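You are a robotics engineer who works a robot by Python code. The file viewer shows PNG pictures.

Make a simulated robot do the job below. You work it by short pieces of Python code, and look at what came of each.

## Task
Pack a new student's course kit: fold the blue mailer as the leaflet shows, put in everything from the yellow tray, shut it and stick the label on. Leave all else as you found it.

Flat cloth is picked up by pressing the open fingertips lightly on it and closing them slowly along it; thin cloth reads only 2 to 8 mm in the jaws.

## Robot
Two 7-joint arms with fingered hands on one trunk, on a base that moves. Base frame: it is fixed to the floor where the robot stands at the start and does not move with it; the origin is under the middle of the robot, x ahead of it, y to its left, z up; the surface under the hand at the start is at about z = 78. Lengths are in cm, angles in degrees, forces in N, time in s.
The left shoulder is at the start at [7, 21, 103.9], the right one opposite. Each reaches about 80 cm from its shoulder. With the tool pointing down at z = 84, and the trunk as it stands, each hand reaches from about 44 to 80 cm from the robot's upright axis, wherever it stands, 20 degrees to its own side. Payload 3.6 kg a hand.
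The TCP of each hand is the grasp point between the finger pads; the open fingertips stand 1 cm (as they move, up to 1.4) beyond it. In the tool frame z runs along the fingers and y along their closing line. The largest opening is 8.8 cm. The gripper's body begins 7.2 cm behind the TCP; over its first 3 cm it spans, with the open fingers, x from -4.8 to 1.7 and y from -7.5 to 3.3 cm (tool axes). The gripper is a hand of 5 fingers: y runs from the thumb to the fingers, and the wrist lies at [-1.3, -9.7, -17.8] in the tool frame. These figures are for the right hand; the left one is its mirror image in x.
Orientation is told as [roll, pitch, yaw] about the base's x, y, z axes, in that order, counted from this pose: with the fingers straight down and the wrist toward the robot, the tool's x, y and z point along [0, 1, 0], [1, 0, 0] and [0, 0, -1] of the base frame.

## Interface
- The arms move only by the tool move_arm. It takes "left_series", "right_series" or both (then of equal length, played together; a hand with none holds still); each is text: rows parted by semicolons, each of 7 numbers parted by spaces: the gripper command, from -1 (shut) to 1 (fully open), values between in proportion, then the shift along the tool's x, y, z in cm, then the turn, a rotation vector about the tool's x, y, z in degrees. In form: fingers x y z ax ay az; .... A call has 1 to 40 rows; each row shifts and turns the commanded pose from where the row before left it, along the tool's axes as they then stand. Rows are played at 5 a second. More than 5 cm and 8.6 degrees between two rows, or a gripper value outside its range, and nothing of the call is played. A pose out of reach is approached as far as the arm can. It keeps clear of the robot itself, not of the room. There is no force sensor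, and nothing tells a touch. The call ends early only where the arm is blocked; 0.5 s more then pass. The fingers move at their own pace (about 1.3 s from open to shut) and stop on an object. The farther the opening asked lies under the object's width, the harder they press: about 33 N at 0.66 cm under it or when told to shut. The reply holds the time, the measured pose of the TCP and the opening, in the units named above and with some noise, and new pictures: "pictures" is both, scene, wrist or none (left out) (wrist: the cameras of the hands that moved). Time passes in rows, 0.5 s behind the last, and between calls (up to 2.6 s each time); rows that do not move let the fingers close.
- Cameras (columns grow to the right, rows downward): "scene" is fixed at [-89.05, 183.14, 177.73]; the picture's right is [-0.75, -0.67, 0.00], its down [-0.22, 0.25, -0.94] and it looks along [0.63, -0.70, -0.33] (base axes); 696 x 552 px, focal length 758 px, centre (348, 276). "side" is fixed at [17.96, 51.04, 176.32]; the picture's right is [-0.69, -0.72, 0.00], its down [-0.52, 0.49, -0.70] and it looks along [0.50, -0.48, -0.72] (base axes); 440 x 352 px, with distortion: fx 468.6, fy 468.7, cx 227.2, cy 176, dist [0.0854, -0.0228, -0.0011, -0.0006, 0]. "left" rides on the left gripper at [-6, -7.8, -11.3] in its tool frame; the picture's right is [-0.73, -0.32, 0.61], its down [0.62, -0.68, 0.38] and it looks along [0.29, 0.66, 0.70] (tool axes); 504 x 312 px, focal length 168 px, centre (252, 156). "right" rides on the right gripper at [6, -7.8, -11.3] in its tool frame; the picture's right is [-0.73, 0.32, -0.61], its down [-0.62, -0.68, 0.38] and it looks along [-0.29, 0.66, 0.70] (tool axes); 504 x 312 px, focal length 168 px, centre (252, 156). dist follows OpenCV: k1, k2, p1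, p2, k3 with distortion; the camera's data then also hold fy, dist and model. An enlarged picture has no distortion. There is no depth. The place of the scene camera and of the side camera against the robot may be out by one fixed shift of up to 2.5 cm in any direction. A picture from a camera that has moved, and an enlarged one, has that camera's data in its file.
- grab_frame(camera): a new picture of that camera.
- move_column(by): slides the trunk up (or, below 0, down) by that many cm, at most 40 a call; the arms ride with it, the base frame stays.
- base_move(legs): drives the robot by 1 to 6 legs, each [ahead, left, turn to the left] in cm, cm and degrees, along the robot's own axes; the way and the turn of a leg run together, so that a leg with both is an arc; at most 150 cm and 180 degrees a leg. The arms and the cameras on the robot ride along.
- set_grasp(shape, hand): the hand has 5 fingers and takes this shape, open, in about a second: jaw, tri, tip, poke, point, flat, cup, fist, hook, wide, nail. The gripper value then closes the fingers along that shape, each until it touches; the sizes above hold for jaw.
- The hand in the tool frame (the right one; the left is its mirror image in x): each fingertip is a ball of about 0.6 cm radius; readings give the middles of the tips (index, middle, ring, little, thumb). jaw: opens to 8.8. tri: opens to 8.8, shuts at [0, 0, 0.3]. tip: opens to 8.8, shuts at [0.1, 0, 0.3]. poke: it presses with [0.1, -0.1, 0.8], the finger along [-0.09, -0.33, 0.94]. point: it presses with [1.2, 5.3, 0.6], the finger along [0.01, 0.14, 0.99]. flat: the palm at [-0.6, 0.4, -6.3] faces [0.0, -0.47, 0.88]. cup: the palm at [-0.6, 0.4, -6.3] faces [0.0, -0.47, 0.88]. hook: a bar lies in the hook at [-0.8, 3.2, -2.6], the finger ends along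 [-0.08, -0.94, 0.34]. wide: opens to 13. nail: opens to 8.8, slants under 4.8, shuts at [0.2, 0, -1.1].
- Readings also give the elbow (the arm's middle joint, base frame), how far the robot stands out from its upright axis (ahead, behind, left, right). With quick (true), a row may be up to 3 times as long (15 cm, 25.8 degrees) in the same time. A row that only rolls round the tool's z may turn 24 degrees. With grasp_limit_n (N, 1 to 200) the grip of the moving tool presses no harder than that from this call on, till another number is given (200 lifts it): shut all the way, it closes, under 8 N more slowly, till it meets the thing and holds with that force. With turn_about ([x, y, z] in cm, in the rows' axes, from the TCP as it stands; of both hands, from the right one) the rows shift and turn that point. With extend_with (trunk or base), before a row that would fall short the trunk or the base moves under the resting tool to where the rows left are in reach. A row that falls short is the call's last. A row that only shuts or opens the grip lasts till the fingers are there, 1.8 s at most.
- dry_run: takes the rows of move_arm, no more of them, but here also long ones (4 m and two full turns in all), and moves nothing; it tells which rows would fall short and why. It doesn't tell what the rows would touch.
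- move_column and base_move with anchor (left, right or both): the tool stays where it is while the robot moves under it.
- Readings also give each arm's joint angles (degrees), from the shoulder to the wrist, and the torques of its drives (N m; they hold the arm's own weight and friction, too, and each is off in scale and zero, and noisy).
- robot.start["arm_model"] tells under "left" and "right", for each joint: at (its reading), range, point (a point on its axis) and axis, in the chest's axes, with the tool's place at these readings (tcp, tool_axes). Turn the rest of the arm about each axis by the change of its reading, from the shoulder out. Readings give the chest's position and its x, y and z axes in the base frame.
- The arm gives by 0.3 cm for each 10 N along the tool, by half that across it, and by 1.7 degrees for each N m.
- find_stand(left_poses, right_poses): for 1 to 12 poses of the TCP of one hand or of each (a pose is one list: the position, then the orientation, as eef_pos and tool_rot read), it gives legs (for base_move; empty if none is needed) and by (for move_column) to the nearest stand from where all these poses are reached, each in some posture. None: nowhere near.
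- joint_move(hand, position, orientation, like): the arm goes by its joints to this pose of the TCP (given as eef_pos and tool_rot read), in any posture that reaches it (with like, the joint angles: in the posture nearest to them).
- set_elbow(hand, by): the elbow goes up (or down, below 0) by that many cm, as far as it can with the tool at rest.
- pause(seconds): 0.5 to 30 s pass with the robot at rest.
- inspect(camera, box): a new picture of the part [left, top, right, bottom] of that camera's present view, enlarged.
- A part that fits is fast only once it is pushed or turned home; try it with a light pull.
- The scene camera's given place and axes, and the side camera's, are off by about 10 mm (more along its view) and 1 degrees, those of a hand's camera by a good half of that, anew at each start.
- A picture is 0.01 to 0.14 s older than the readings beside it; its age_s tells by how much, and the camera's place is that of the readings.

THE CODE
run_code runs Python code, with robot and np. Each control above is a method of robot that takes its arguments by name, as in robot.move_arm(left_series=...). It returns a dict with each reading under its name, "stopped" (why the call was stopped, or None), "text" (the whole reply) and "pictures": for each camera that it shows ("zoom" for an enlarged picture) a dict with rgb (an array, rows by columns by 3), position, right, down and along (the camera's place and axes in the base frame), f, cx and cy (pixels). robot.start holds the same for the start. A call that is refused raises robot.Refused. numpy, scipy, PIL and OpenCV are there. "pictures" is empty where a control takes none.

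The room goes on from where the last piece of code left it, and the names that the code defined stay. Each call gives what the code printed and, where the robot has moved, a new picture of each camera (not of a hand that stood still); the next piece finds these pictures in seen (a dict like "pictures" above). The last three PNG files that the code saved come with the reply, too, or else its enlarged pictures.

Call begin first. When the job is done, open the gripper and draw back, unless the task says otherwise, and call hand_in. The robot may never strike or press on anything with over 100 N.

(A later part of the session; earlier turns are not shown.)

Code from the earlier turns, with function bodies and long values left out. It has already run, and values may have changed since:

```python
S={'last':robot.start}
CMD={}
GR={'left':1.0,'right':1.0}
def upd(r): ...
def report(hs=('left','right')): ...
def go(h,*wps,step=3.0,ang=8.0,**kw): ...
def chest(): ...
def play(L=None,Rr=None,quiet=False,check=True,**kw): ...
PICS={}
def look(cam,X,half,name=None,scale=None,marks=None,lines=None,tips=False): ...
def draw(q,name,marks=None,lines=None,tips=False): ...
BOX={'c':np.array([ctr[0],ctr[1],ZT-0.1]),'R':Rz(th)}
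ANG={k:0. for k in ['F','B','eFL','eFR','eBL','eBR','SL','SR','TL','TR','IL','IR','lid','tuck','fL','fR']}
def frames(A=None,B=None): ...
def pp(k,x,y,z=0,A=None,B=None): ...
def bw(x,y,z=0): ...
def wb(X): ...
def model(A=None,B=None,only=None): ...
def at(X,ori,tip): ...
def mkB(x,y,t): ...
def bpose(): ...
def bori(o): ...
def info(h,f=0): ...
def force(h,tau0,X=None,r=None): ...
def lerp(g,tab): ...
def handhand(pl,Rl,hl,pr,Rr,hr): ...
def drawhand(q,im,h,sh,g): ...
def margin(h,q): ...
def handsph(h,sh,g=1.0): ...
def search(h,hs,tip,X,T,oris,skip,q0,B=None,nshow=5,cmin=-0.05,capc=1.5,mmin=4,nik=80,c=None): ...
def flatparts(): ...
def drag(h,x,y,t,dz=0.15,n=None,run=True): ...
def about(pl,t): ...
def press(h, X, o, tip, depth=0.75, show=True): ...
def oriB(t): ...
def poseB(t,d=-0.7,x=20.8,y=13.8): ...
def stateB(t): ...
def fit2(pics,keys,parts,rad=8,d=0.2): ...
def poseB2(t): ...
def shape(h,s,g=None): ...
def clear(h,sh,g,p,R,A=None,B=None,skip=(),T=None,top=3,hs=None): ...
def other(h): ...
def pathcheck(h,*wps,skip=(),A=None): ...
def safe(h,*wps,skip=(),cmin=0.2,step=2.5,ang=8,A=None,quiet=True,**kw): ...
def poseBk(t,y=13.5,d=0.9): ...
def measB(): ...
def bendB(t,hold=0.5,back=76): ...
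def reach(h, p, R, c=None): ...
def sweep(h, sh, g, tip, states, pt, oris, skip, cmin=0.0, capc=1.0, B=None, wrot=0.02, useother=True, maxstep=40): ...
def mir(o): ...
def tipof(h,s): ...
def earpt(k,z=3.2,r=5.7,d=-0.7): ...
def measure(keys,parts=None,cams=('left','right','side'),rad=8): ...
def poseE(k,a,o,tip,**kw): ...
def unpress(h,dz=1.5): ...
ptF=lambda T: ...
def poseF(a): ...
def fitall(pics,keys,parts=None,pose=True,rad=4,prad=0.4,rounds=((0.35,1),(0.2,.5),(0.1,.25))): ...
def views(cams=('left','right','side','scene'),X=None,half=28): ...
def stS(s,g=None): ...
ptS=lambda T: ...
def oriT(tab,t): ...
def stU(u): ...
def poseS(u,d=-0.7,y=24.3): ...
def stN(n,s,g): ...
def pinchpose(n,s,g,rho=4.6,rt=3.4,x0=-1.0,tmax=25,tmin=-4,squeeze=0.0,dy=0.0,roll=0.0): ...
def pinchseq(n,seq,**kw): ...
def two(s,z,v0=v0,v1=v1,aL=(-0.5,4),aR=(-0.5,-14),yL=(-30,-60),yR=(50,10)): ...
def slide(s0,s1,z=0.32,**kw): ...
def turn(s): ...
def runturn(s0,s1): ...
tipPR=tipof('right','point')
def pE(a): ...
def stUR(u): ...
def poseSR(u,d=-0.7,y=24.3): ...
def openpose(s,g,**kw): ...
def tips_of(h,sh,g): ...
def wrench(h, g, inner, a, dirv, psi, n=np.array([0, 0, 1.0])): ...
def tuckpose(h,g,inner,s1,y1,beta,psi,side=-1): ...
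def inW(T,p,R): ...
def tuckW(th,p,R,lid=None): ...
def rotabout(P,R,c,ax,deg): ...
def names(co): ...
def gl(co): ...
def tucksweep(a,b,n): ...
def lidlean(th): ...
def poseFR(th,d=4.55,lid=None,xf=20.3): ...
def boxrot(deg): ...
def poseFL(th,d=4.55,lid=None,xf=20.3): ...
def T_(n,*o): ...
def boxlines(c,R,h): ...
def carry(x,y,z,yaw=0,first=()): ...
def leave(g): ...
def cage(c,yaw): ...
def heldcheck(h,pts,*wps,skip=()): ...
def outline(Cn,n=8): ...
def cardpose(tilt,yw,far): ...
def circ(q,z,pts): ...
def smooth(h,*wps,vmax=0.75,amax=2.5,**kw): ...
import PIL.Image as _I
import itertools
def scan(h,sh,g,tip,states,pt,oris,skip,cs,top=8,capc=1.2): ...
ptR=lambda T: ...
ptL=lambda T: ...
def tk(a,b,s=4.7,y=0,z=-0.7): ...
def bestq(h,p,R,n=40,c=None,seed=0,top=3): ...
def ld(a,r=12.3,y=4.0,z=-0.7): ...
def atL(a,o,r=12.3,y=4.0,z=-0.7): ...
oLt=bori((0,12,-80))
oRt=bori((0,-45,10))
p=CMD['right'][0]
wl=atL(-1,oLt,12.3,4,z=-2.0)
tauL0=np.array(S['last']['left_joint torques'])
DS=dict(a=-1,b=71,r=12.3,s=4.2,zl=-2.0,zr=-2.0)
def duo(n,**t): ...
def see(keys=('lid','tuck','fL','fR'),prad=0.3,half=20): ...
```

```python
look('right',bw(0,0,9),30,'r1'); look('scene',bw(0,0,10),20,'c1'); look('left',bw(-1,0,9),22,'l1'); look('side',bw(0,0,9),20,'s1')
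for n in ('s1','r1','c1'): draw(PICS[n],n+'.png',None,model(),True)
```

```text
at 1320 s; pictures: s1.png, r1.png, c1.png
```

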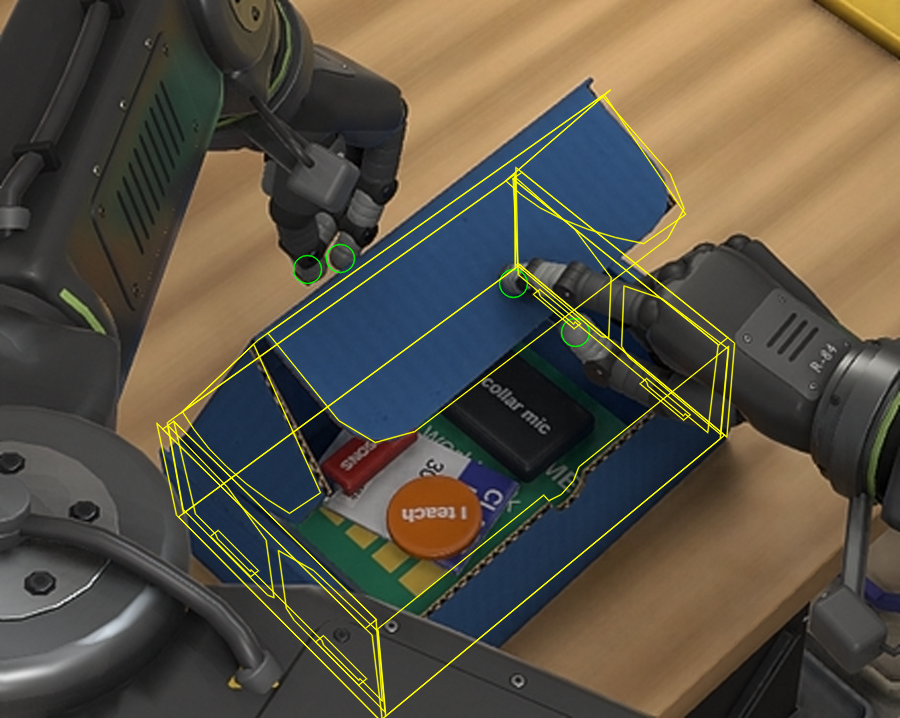

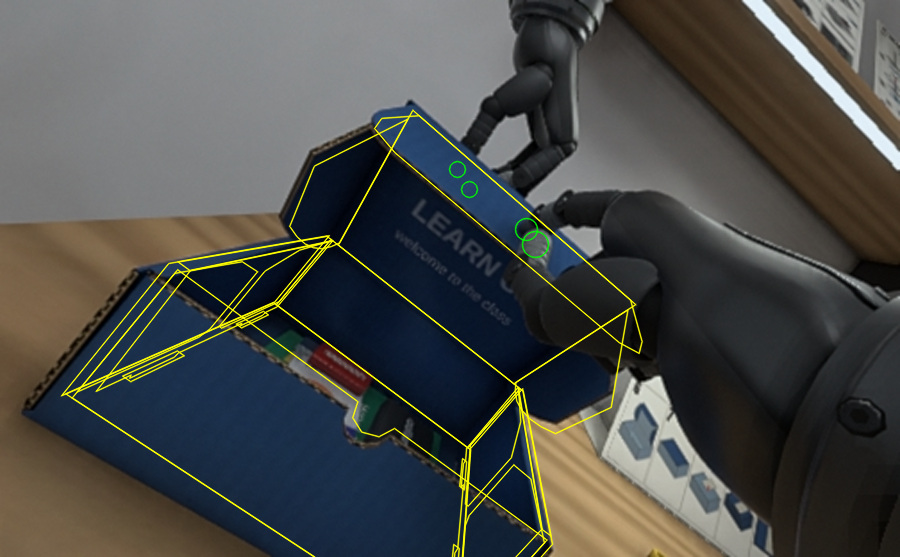

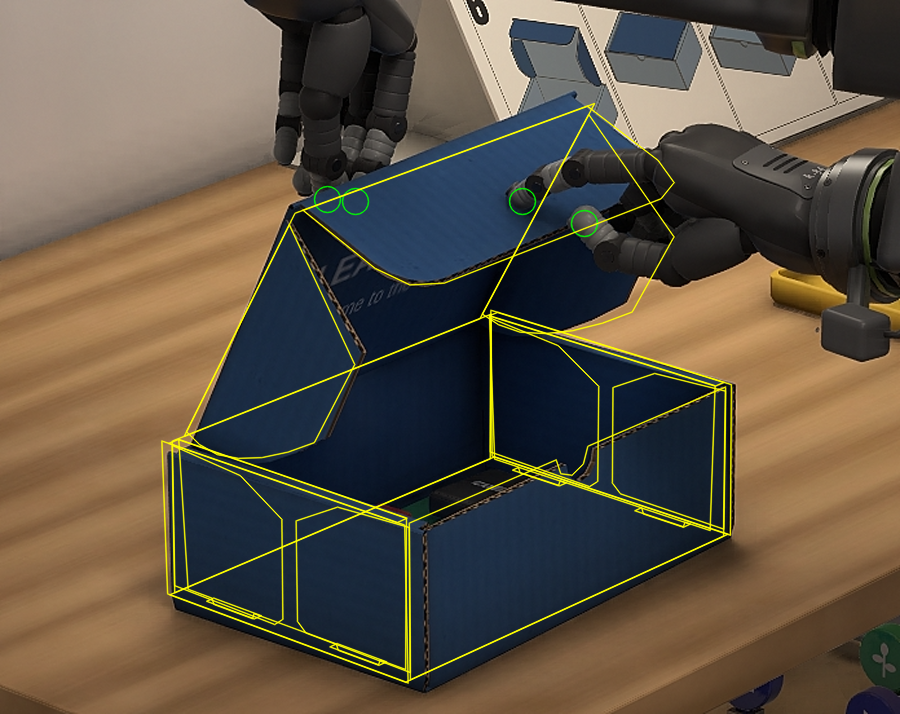

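```python
BOX.update(mkB(67.4,9.4,2.0)); ANG.update(lid=25,tuck=84)
fitall([PICS[k] for k in ('r1','c1','s1')],['lid','tuck','fL','fR'],pose=True,prad=0.4)
fitall([PICS[k] for k in ('r1','c1','s1')],['lid','tuck','fL','fR'],pose=True,prad=0.2)
for n in ('s1','r1','c1'): draw(PICS[n],n+'.png',None,model(),True)
```

```text
pose [67.42  9.44  2.53] {'lid': 25.1, 'tuck': 89.7, 'fL': 84.5, 'fR': 84.0}
pose [67.4   9.45  2.47] {'lid': 25.1, 'tuck': 89.8, 'fL': 84.5, 'fR': 83.3}
at 1320 s; pictures: s1.png, r1.png, c1.png
```

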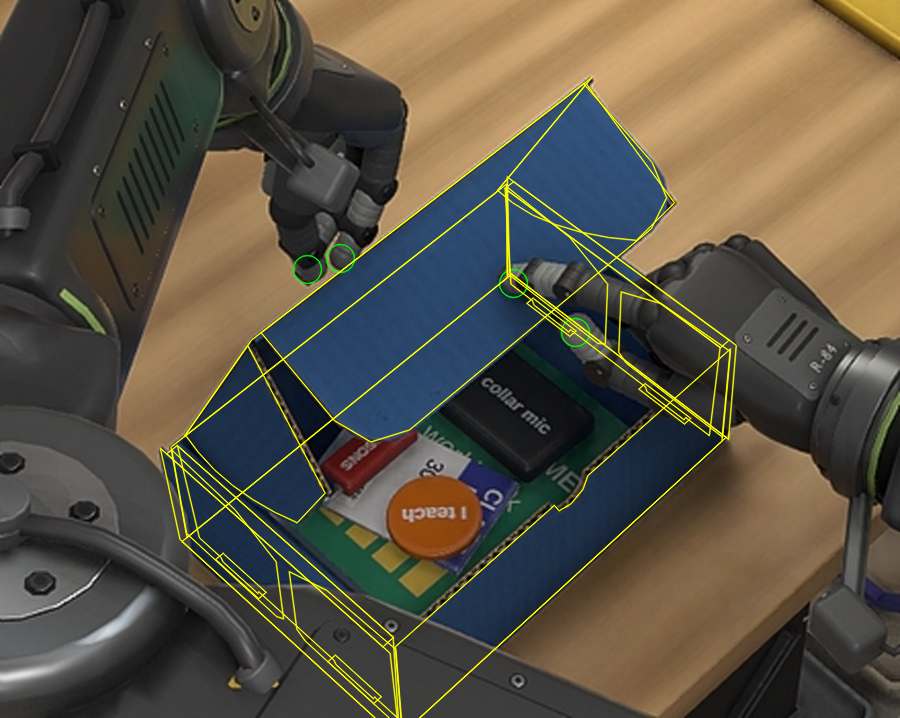

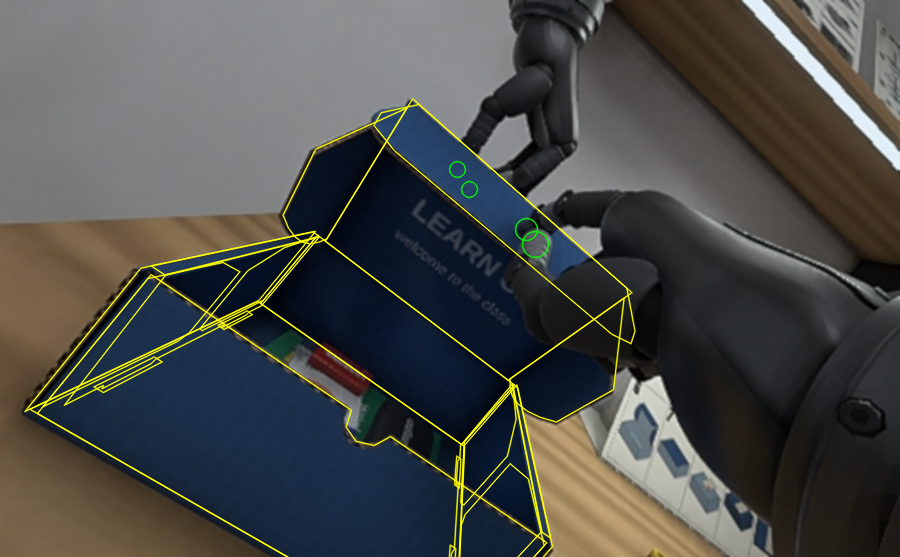

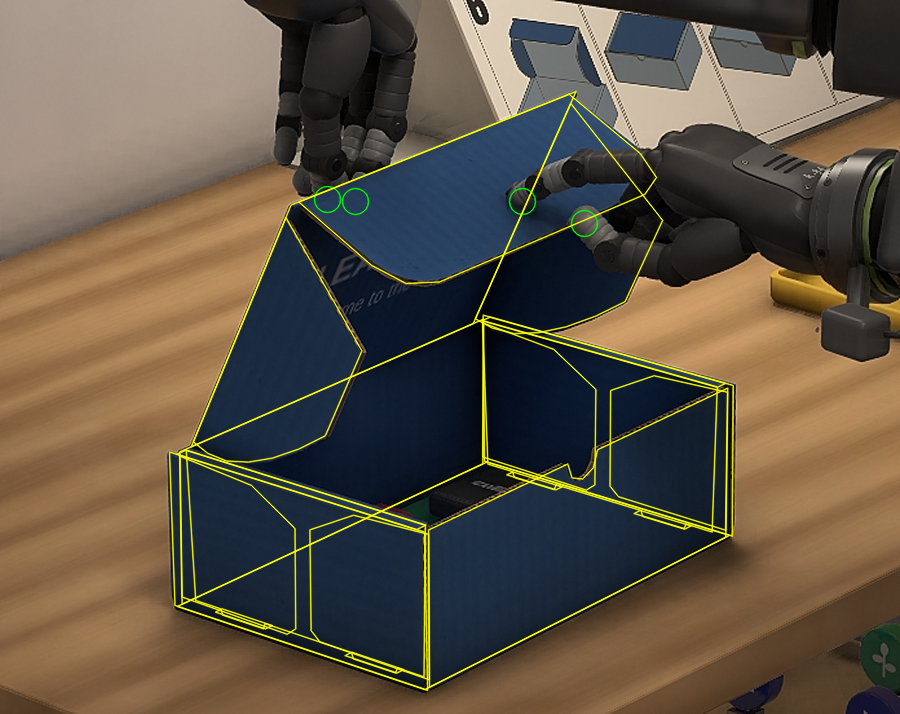

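```python
def gam(name,g=0.55):
    im=np.array(_I.open(name+'.png').convert('RGB')).astype(float)/255; _I.fromarray((255*im**g).astype('uint8')).save(name+'.png')
look('right',bw(5.2,-10.1,7.5),5,'r2'); gam('r2'); look('right',bw(5.2,10.1,7.5),6,'r1'); gam('r1'); look('side',bw(5.2,10.1,7.5),6,'s1'); gam('s1')
```

```text
at 1320 s; pictures: r2.png, r1.png, s1.png
```

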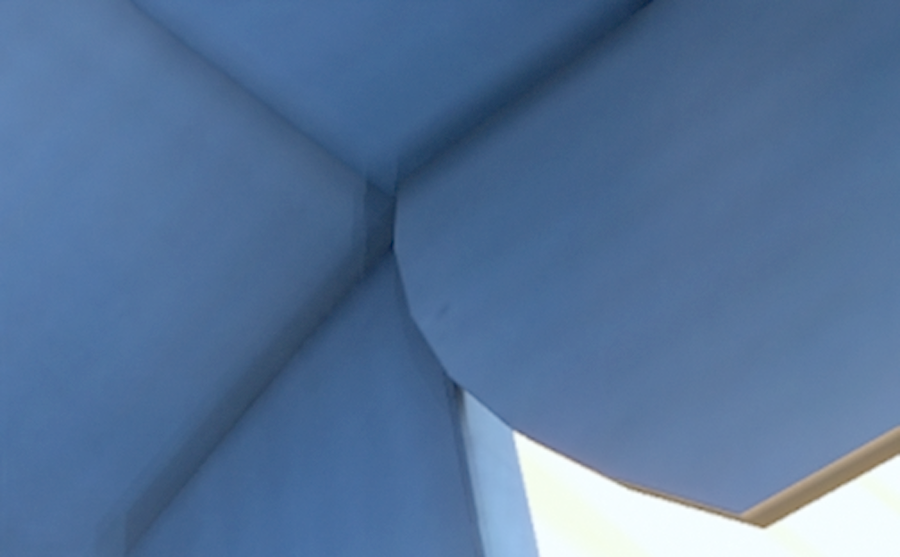

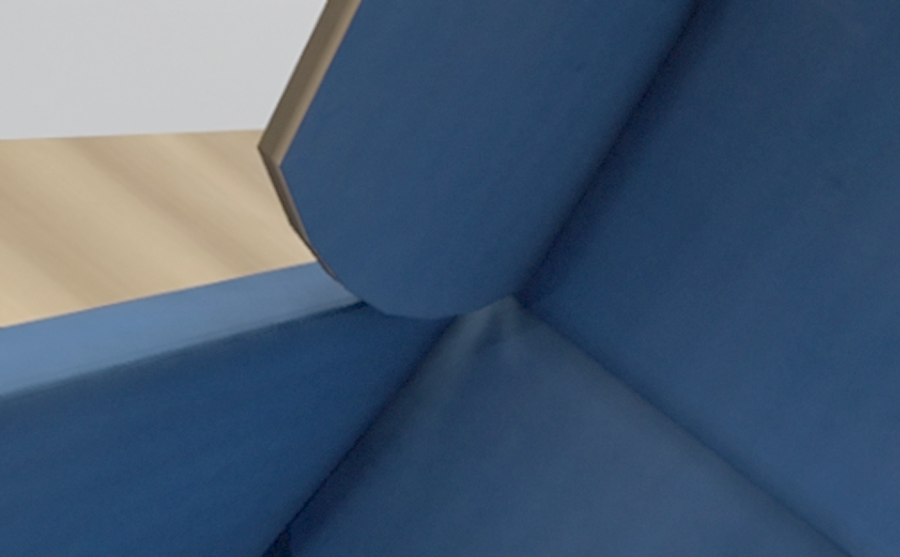

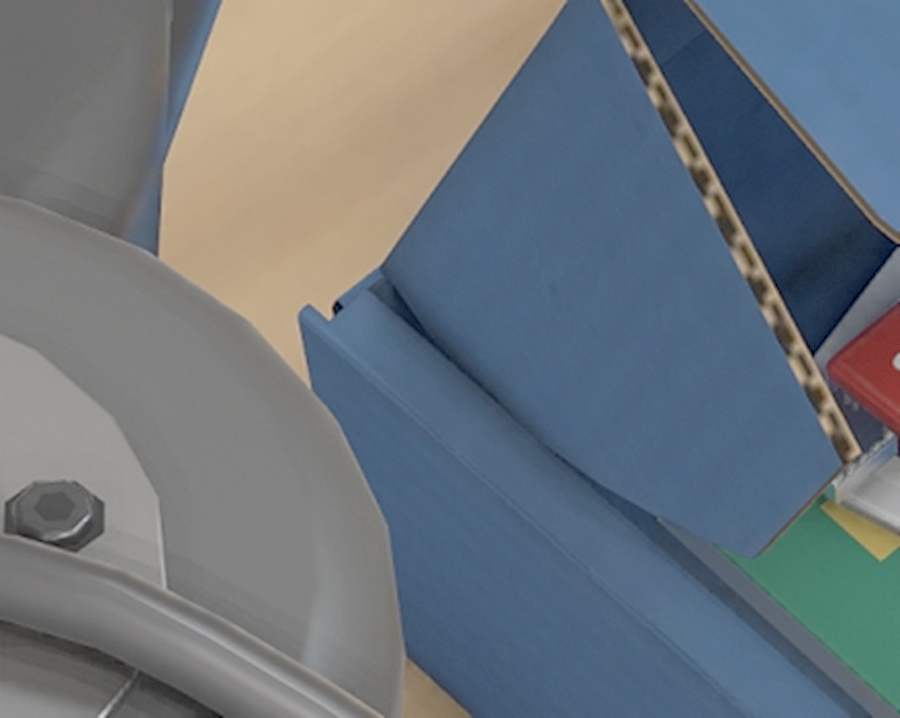

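```python
import linecache,re
ks=[k for k in linecache.cache if re.fullmatch(r'code\d+',k)]
ks.sort(key=lambda k:int(k[4:]))
hit=[k for k in ks if any(("'fR'" in l or "'fL'" in l) for l in linecache.cache[k][2]) and int(k[4:])<190]
print(hit)
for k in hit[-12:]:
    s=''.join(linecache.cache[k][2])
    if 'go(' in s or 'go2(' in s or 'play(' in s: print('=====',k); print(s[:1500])
```

```text
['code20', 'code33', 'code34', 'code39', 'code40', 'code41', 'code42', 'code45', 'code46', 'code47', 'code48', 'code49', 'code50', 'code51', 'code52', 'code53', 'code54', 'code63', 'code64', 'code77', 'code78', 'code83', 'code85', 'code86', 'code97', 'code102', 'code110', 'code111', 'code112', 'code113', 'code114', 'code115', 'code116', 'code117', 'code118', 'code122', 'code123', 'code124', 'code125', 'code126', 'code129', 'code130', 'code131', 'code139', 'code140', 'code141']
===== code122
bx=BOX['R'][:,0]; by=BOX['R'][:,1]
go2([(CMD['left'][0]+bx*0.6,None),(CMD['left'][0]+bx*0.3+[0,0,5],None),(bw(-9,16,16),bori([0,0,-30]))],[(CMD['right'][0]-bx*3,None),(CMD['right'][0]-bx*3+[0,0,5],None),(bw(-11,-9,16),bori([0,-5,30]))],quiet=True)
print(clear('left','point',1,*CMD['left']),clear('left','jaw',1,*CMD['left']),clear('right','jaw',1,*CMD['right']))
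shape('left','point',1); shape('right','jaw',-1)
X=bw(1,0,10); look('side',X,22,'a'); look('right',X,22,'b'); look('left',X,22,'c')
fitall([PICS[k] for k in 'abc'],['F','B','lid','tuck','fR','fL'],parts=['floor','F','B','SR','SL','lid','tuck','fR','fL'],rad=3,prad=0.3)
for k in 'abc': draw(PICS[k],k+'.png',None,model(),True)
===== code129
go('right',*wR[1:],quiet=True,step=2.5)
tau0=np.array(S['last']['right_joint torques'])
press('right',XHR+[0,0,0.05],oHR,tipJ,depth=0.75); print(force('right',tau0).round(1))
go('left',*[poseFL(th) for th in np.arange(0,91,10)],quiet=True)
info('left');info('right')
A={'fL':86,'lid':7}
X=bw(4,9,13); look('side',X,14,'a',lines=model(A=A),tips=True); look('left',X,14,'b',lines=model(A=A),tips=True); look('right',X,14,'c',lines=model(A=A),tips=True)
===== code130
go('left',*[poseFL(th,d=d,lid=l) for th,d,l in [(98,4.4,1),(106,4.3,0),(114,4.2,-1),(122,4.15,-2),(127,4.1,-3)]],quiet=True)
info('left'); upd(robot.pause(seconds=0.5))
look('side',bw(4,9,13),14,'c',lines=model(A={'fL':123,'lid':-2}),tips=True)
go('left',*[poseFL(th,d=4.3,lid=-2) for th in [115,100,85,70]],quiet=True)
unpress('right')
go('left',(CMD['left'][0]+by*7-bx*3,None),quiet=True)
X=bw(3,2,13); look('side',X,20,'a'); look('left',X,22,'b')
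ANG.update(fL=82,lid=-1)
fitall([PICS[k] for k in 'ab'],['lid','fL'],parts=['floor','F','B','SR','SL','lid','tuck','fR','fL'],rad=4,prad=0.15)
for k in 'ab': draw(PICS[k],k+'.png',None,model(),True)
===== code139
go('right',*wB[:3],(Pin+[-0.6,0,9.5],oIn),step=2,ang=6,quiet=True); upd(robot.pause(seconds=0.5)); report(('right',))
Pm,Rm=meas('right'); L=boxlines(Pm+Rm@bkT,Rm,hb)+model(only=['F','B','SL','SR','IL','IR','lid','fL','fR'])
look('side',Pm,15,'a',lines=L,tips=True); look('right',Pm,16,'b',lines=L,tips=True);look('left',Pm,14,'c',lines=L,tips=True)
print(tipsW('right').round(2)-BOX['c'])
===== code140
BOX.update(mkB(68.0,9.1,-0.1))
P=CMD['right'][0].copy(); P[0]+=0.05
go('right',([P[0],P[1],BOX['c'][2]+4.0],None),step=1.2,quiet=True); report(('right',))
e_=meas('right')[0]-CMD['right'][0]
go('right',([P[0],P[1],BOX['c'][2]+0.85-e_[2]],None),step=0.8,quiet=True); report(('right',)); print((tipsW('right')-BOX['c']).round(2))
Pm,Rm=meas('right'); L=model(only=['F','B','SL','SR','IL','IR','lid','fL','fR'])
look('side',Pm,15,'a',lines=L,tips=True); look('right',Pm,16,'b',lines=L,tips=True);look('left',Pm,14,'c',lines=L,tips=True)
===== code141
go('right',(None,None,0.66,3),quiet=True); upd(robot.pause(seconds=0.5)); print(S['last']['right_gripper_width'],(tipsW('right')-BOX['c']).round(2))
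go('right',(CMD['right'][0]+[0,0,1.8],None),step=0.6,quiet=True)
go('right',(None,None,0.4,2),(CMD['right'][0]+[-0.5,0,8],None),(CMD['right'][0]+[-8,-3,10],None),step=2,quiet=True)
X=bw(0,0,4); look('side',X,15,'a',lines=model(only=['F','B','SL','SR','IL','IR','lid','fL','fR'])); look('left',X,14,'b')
at 1320 s; pictures: none, as the robot has not moved
```

```python
BOXs=dict(BOX); 
# ease back using the new box pose
DS.update(a=25,b=88,r=11.8,s=4.6,zl=-0.7,zr=-0.7)
print(atL(25,oLt,11.8)[0]-CMD['left'][0], at(tk(25,90,4.6),oRt,tipPR)[0]-CMD['right'][0])
duo(1,a=24); duo(12,a=0,b=76,r=12.3); duo(4,a=-1,b=70,zl=-2.2,zr=-2.0)
ANG.update(lid=0,tuck=70)
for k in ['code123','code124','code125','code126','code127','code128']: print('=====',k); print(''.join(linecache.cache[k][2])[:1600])
```

```text
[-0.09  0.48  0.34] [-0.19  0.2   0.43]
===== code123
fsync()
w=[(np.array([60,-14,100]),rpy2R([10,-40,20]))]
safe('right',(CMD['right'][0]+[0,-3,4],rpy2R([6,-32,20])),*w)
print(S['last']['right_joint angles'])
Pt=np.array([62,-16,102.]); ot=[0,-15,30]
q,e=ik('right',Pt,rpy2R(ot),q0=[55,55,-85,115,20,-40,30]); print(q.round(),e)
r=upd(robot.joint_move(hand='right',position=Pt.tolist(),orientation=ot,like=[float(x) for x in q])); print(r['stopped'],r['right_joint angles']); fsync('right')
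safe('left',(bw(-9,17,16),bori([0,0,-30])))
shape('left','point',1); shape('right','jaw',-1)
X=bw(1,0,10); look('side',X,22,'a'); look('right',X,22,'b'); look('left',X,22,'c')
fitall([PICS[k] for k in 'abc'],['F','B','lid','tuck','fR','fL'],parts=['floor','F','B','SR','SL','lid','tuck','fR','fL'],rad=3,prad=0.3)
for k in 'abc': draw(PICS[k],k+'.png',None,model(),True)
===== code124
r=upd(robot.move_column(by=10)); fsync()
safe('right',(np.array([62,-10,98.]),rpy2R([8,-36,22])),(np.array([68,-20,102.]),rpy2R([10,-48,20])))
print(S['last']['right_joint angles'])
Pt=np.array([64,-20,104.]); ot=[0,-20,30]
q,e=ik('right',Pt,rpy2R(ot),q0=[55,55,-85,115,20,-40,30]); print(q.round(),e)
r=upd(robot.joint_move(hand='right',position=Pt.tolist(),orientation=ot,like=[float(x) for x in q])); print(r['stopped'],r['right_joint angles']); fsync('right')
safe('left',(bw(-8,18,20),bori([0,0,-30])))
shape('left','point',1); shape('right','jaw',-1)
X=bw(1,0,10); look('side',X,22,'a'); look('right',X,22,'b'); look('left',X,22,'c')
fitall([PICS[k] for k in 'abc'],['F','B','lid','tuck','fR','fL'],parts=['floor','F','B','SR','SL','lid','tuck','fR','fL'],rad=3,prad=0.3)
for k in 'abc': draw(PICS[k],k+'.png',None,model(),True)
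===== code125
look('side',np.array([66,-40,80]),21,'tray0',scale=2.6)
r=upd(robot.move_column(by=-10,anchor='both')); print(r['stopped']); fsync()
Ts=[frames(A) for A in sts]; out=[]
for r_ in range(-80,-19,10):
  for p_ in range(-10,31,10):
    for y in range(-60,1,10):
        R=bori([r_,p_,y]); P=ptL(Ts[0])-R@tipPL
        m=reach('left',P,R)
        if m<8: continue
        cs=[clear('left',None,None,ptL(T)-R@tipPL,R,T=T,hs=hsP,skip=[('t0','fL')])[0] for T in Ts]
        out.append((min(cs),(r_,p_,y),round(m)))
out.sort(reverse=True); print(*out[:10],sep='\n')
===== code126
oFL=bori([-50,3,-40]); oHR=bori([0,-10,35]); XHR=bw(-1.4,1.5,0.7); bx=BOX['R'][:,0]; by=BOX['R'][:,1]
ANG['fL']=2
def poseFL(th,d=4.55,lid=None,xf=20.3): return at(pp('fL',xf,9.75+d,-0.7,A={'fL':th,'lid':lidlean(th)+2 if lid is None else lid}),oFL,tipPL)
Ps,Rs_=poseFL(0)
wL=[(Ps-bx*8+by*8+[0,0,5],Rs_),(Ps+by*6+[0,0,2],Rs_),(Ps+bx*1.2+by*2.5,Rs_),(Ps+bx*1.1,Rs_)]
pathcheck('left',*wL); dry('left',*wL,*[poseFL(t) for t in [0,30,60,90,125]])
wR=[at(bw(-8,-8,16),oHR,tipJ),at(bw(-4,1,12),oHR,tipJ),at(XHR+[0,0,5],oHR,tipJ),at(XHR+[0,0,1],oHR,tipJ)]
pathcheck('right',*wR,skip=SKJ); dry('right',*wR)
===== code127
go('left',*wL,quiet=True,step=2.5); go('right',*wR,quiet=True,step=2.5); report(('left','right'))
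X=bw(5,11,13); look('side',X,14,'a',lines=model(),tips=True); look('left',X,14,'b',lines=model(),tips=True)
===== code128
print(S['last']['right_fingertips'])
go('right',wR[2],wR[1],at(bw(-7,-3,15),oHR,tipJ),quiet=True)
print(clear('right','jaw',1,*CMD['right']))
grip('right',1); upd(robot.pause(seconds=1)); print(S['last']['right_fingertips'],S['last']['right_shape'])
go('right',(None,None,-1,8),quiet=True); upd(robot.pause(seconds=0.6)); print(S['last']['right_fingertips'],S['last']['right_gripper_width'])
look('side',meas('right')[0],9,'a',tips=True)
at 1326 s; pictures: scene, right, left, side
```

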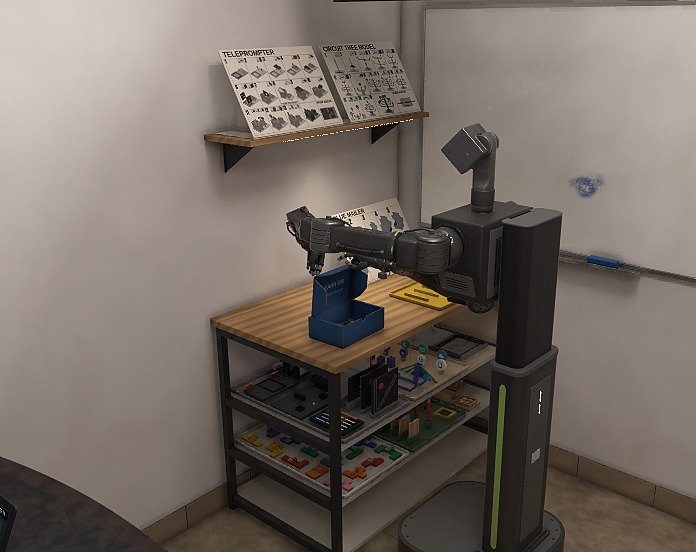

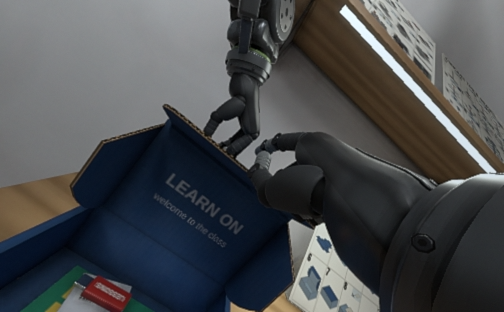

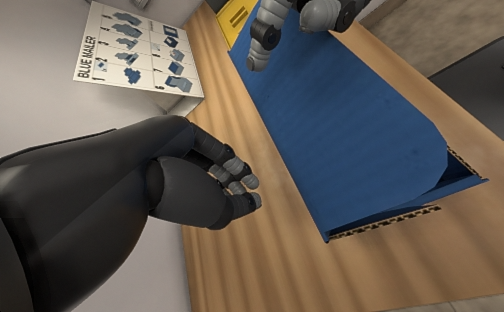

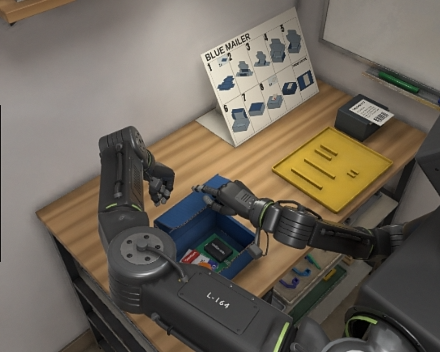

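```python
look('right',bw(0,0,9),30,'r1'); look('scene',bw(0,0,10),20,'c1'); look('side',bw(0,0,9),20,'s1')
ANG.update(lid=1,tuck=70)
fitall([PICS[k] for k in ('r1','c1','s1')],['lid','tuck','fL','fR'],pose=True,prad=0.3)
for n in ('s1','r1','c1'): draw(PICS[n],n+'.png',None,model(),True)
STf=[dict(lid=a,tuck=70,fR=92) for a in (15,25,35,45)]
ptF=lambda T:(T['fR']@[14.45+8.5,-9.75-5,-0.7,1])[:3]
print(wb(ptF(frames(STf[1]))))
oris=list(itertools.product([-15,0,15,30,45],range(-70,-19,10),range(15,76,15)))
oF=scan('right','point',1,tipPR,STf,ptF,oris,[('f0 t0','fR')],[chest()[0]],top=14,capc=1.5)
```

```text
pose [67.18  9.54  2.51] {'lid': 4.4, 'tuck': 68.5, 'fL': 83.4, 'fR': 81.4}
[ -1.19 -10.28  12.75]
   ((-15, -50, 60), (1.5, 't0', 'IR', 3), array([53.]))
   ((-15, -50, 75), (1.5, 't0', 'IR', 3), array([35.]))
   ((-15, -40, 45), (1.5, 't0', 'IR', 3), array([66.]))
   ((-15, -40, 60), (1.5, 't0', 'IR', 3), array([66.]))
   ((-15, -40, 75), (1.5, 't0', 'IR', 3), array([46.]))
   ((-15, -30, 45), (1.5, 't0', 'IR', 3), array([55.]))
   ((-15, -30, 60), (1.5, 't0', 'IR', 3), array([74.]))
   ((-15, -30, 75), (1.5, 't0', 'IR', 3), array([55.]))
   ((-15, -20, 45), (1.5, 't0', 'IR', 3), array([47.]))
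   ((-15, -20, 60), (1.5, 't0', 'IR', 3), array([70.]))
   ((-15, -20, 75), (1.5, 't0', 'IR', 3), array([61.]))
   ((0, -50, 45), (1.5, 't0', 'IR', 3), array([58.]))
   ((0, -50, 60), (1.5, 't0', 'IR', 3), array([40.]))
   ((0, -40, 30), (1.5, 't0', 'IR', 3), array([62.]))
at 1326 s; pictures: s1.png, r1.png, c1.png
```

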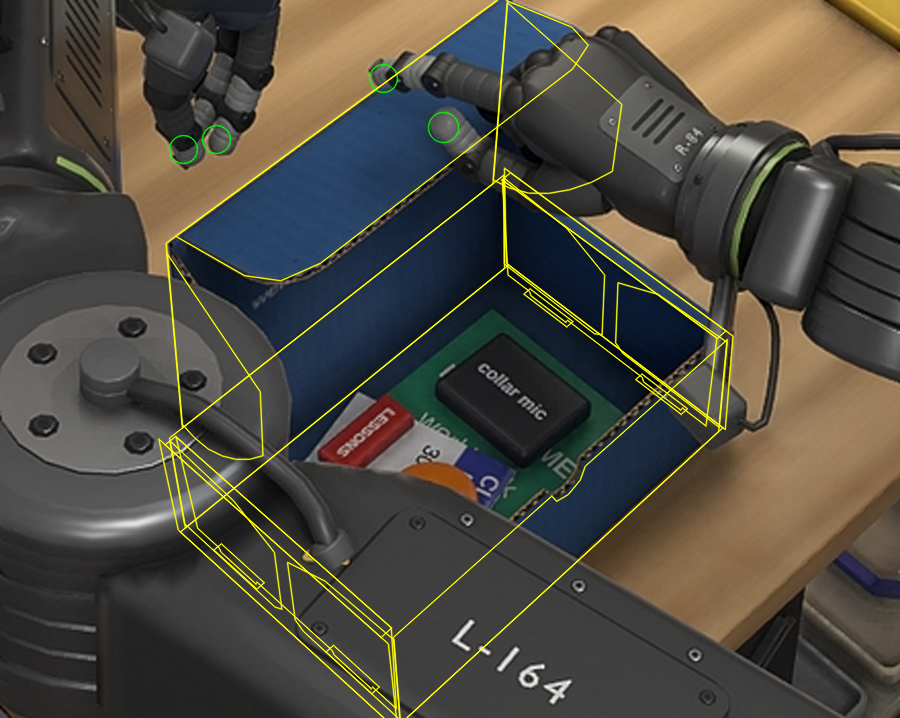

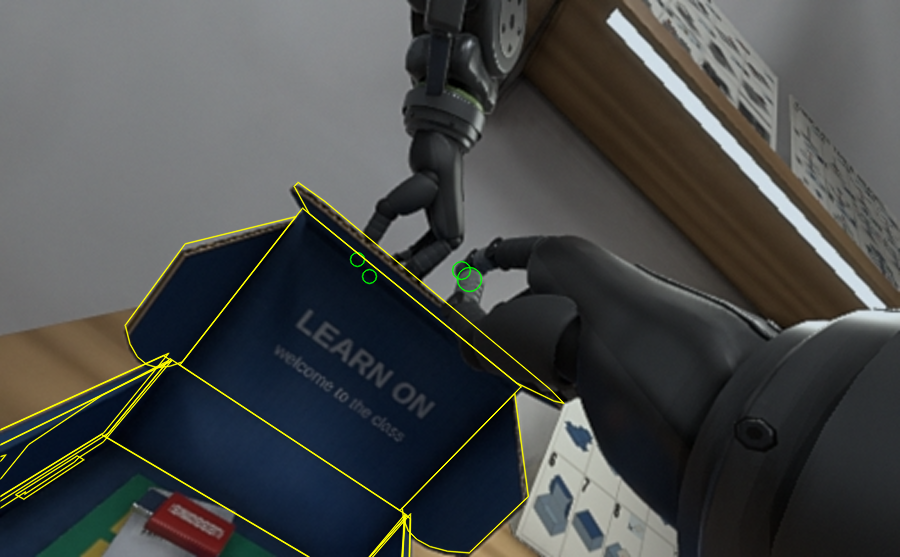

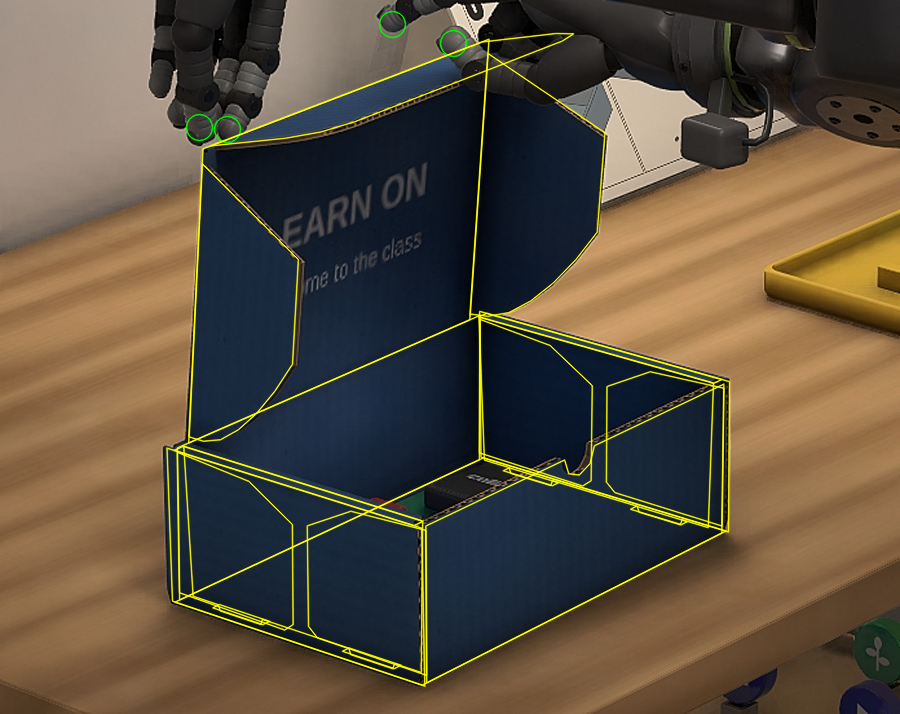

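```python
oRf=bori((0,-40,40)); oLt=bori((0,12,-80))
def fp(a,f,z=-0.7,r=8.5,t=5.0): return pp('fR',14.45+r,-9.75-t,z,A=dict(lid=a,fR=f))
p=CMD['right'][0]
w=[(p+[-3,-1,2],None),(bw(-5,-14,19),bori((0,-42,28))),at(fp(22,82,-3.0),oRf,tipPR),at(fp(22,82,-1.6),oRf,tipPR)]
safe('right',*w,cmin=0.1); report(('right',)); print(S['last']['right_elbow'])
tauR0=np.array(S['last']['right_joint torques'])
YL=2.0
go('left',atL(4.4,oLt,12.6,YL,-1.6),atL(4.4,oLt,12.6,YL),quiet=True,step=1)
go('left',*[atL(a,oLt,12.6-(a-4)*0.06,YL) for a in (8,12,16,19,22)],quiet=True,step=0.5)
ANG.update(lid=22); see()
```

```text
path right (0.26, 't0', 'tuck', '18/40') other hand (5.1, 't0', 'palm')
dry right 7 ok
right pos [64.83 -6.22 88.25] rpy [ -0.4 -40.3  42.6] w 8.05 err [-0.04 -0.02  0.09] aerr 0.5 q [21, 54, -51, 111, 10, -6, 40]
[30.03, -38.92, 101.4]
left err [ 0.08 -0.01  0.08] tip [ 3.2   1.98 18.29] [-0.54, 0.69, 0.36] tau [14.61, -1.12, 5.72, -1.65, 0.56, 0.2, 0.02]
right err [-0.05  0.02  0.09] tip [ -0.69 -12.24  13.27] [1.06, 5.16, 0.05] tau [8.7, 4.91, 4.48, 2.61, 0.06, 0.36, 0.07]
pose [67.27  9.4   2.54] {'lid': 22.0, 'tuck': 67.8, 'fL': 83.8, 'fR': 82.6}
F left [-0.5 -1.7 -2.3]
at 1334 s; pictures: scene, right, left, side, l1.png, r1.png, c1.png
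```

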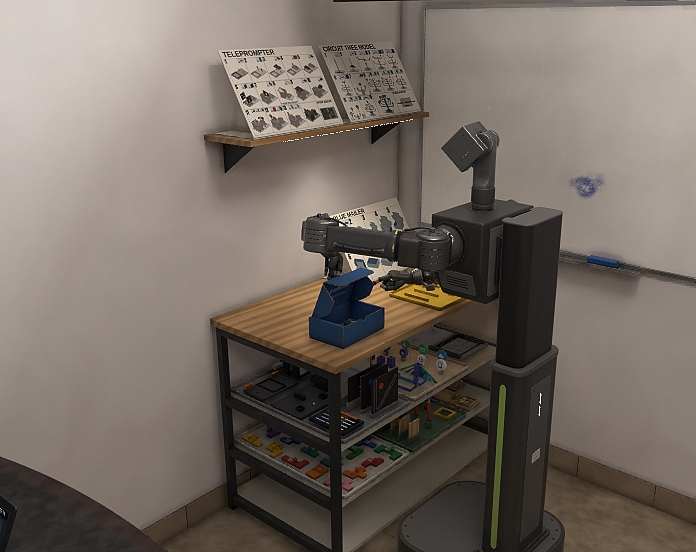

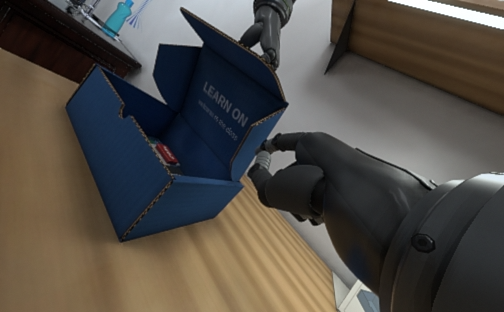

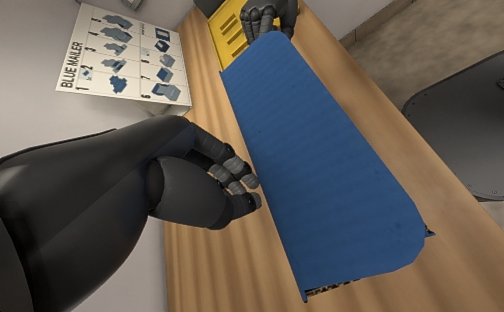

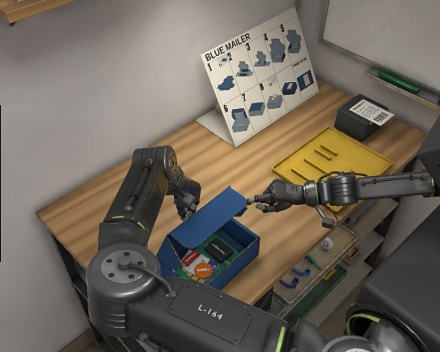

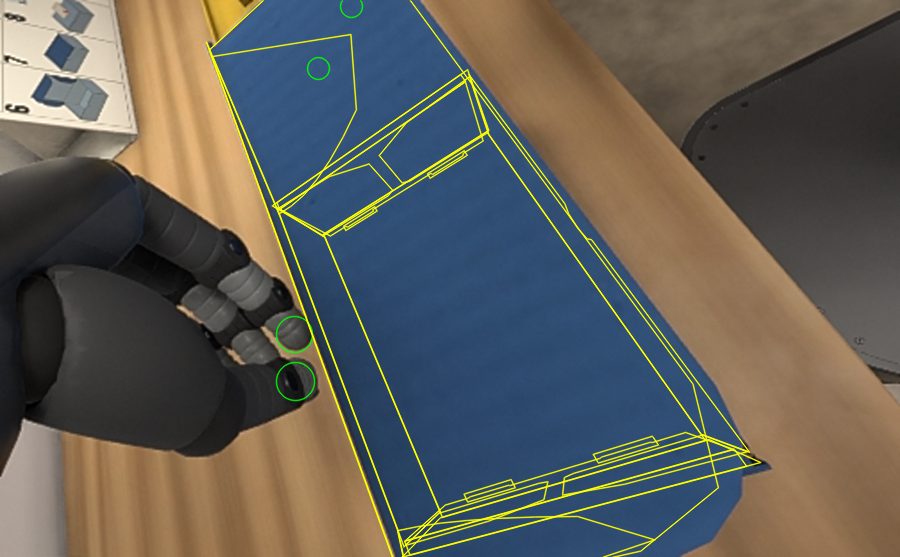

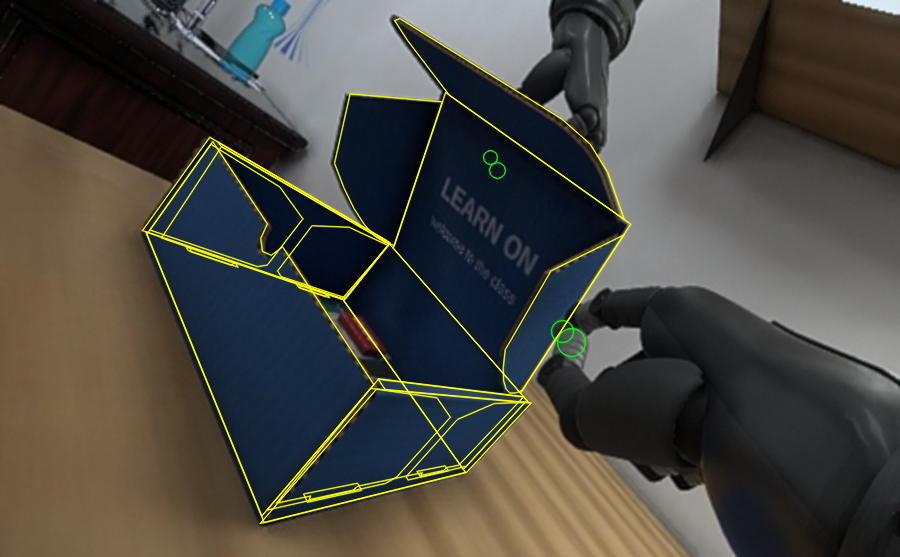

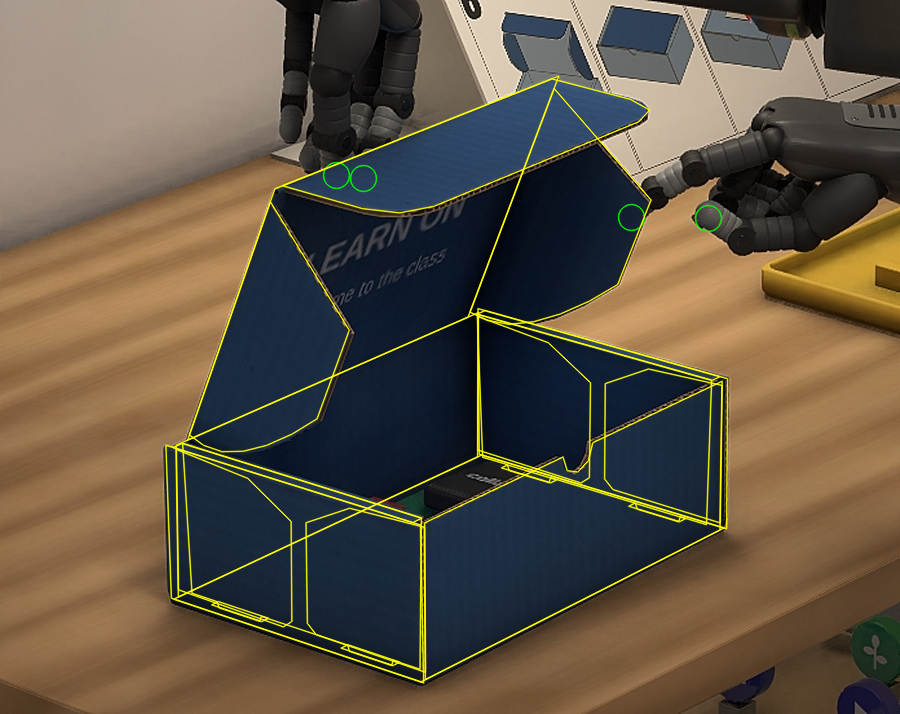

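```python
BOX.update(mkB(67.22,9.45,2.53))
tR=np.array(S['last']['right_fingertips'][0])
go('right',at(fp(22,82),oRf,tR),at(fp(22,93),oRf,tR),step=0.3,quiet=True)
def duoF(sts):
    L=[atL(a,oLt,r,YL) for a,f,r in sts]; Rr=[at(fp(a,f),oRf,tR) for a,f,r in sts]
    play((L,[GR['left']]*len(L)),(Rr,[GR['right']]*len(L)),quiet=True)
duoF([(a,93,12.6-(a-4)*0.06) for a in np.arange(22,31.1,1.0)])
ANG.update(lid=30,fR=89,fL=85); see(prad=0.4)
```

```text
left err [ 0.14 -0.04  0.06] tip [ 1.91  2.   17.16] [-0.51, 0.63, 0.29] tau [14.47, -1.43, 5.84, -1.05, 0.54, 0.31, 0.04]
right err [-0.04 -0.12  0.19] tip [ -1.91 -10.24  12.12] [1.2, 5.16, -0.02] tau [7.81, 4.29, 4.02, 3.21, 0.02, 0.43, 0.06]
pose [65.76  9.78  6.49] {'lid': 22.6, 'tuck': 67.4, 'fL': 83.5, 'fR': 91.2}
F left [-0.5 -2.5 -2.6]
at 1340 s; pictures: scene, right, left, side, l1.png, r1.png, c1.png
```

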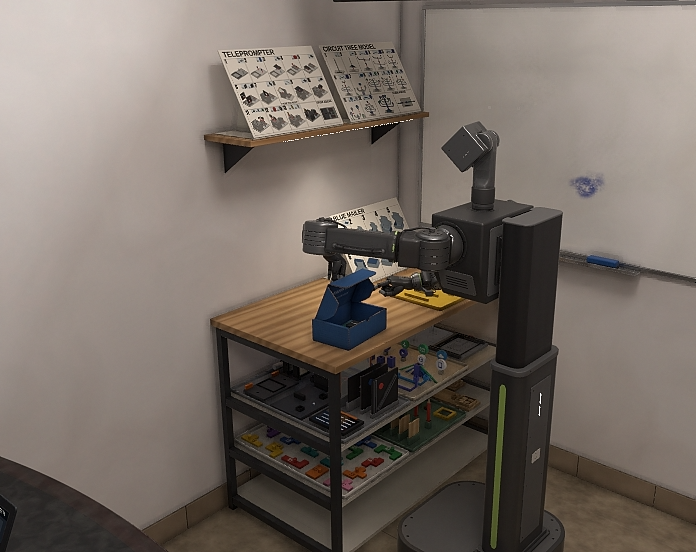

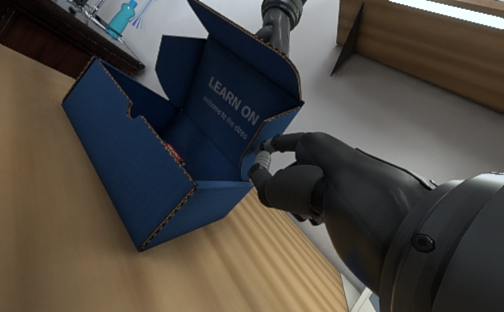

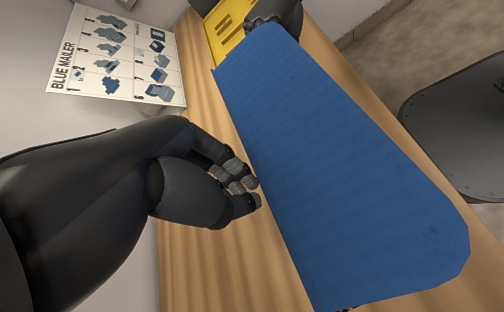

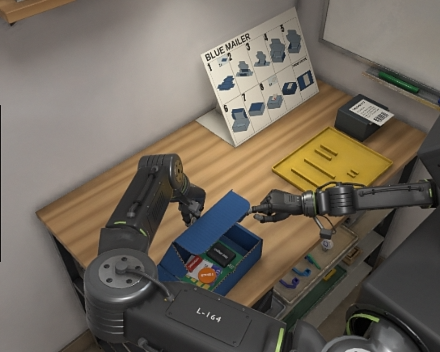

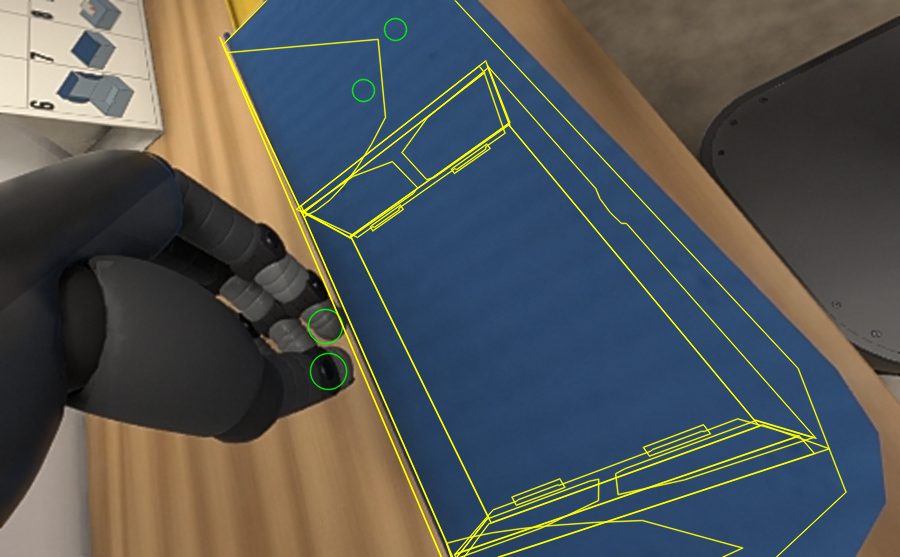

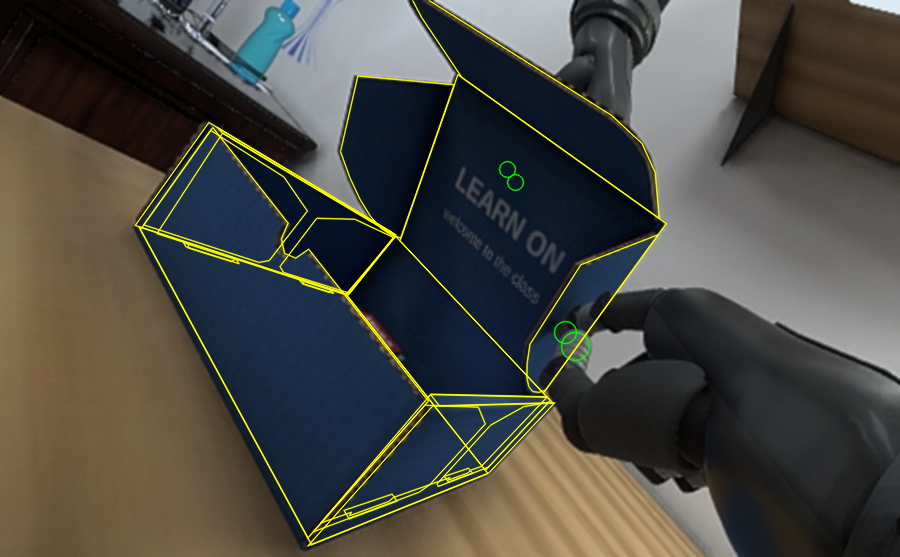

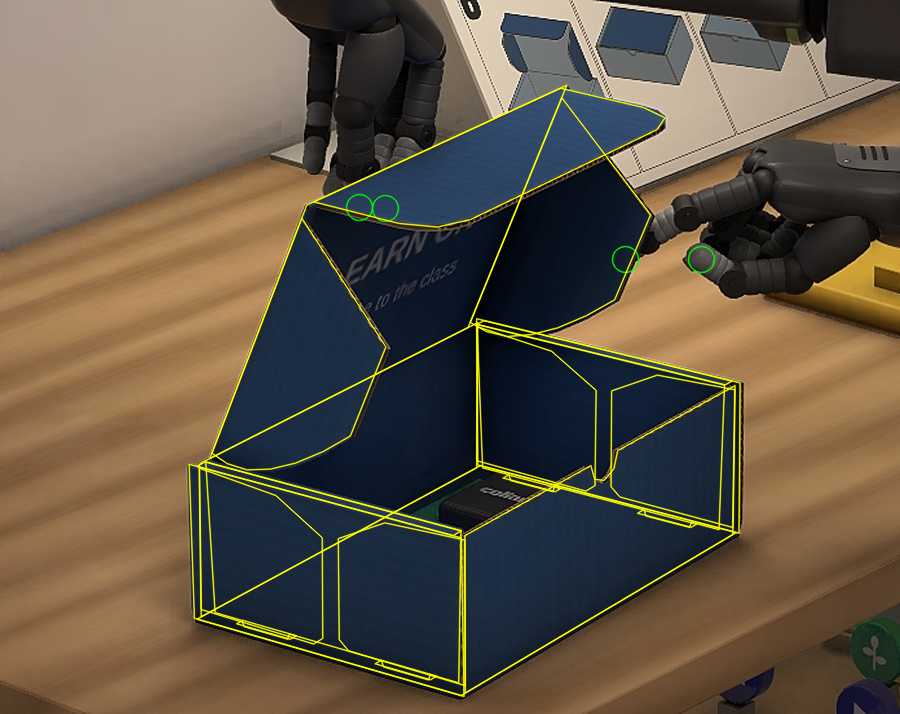

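```python
go('right',(CMD['right'][0]-BOX['R'][:,1]*2.5,None),step=1,quiet=True)
go('left',*[atL(a,oLt,11.5,YL) for a in (19,14,9,5)],atL(4,oLt,11.5,YL,-2.5),quiet=True,step=0.8)
ANG.update(lid=5,fR=83,tuck=68)
p=CMD['left'][0]
safe('left',(p+[0,2,7],None),(bw(-3,10,27),bori((0,5,-60))),(bw(-8,6,18),bori((0,0,-45))),cmin=0.5)
upd(robot.pause(seconds=0.5))
look('right',bw(0,0,9),30,'r1'); look('scene',bw(0,0,10),20,'c1'); look('side',bw(0,0,9),20,'s1'); look('left',bw(0,-1,4),16,'l1')
fitall([PICS[k] for k in ('r1','c1','s1','l1')],['lid','tuck','fL','fR'],pose=True,prad=0.3)
for n in ('s1','r1','l1'): draw(PICS[n],n+'.png',None,model(),True)
```

```text
path left (1.2, 't3', 'tuck', '39/47') other hand (18.1, 'f0', 't0')
dry left 8 ok
pose [65.91  9.82  6.21] {'lid': 3.9, 'tuck': 65.5, 'fL': 89.5, 'fR': 82.6}
at 1348 s; pictures: scene, right, left, side, s1.png, r1.png, l1.png
```

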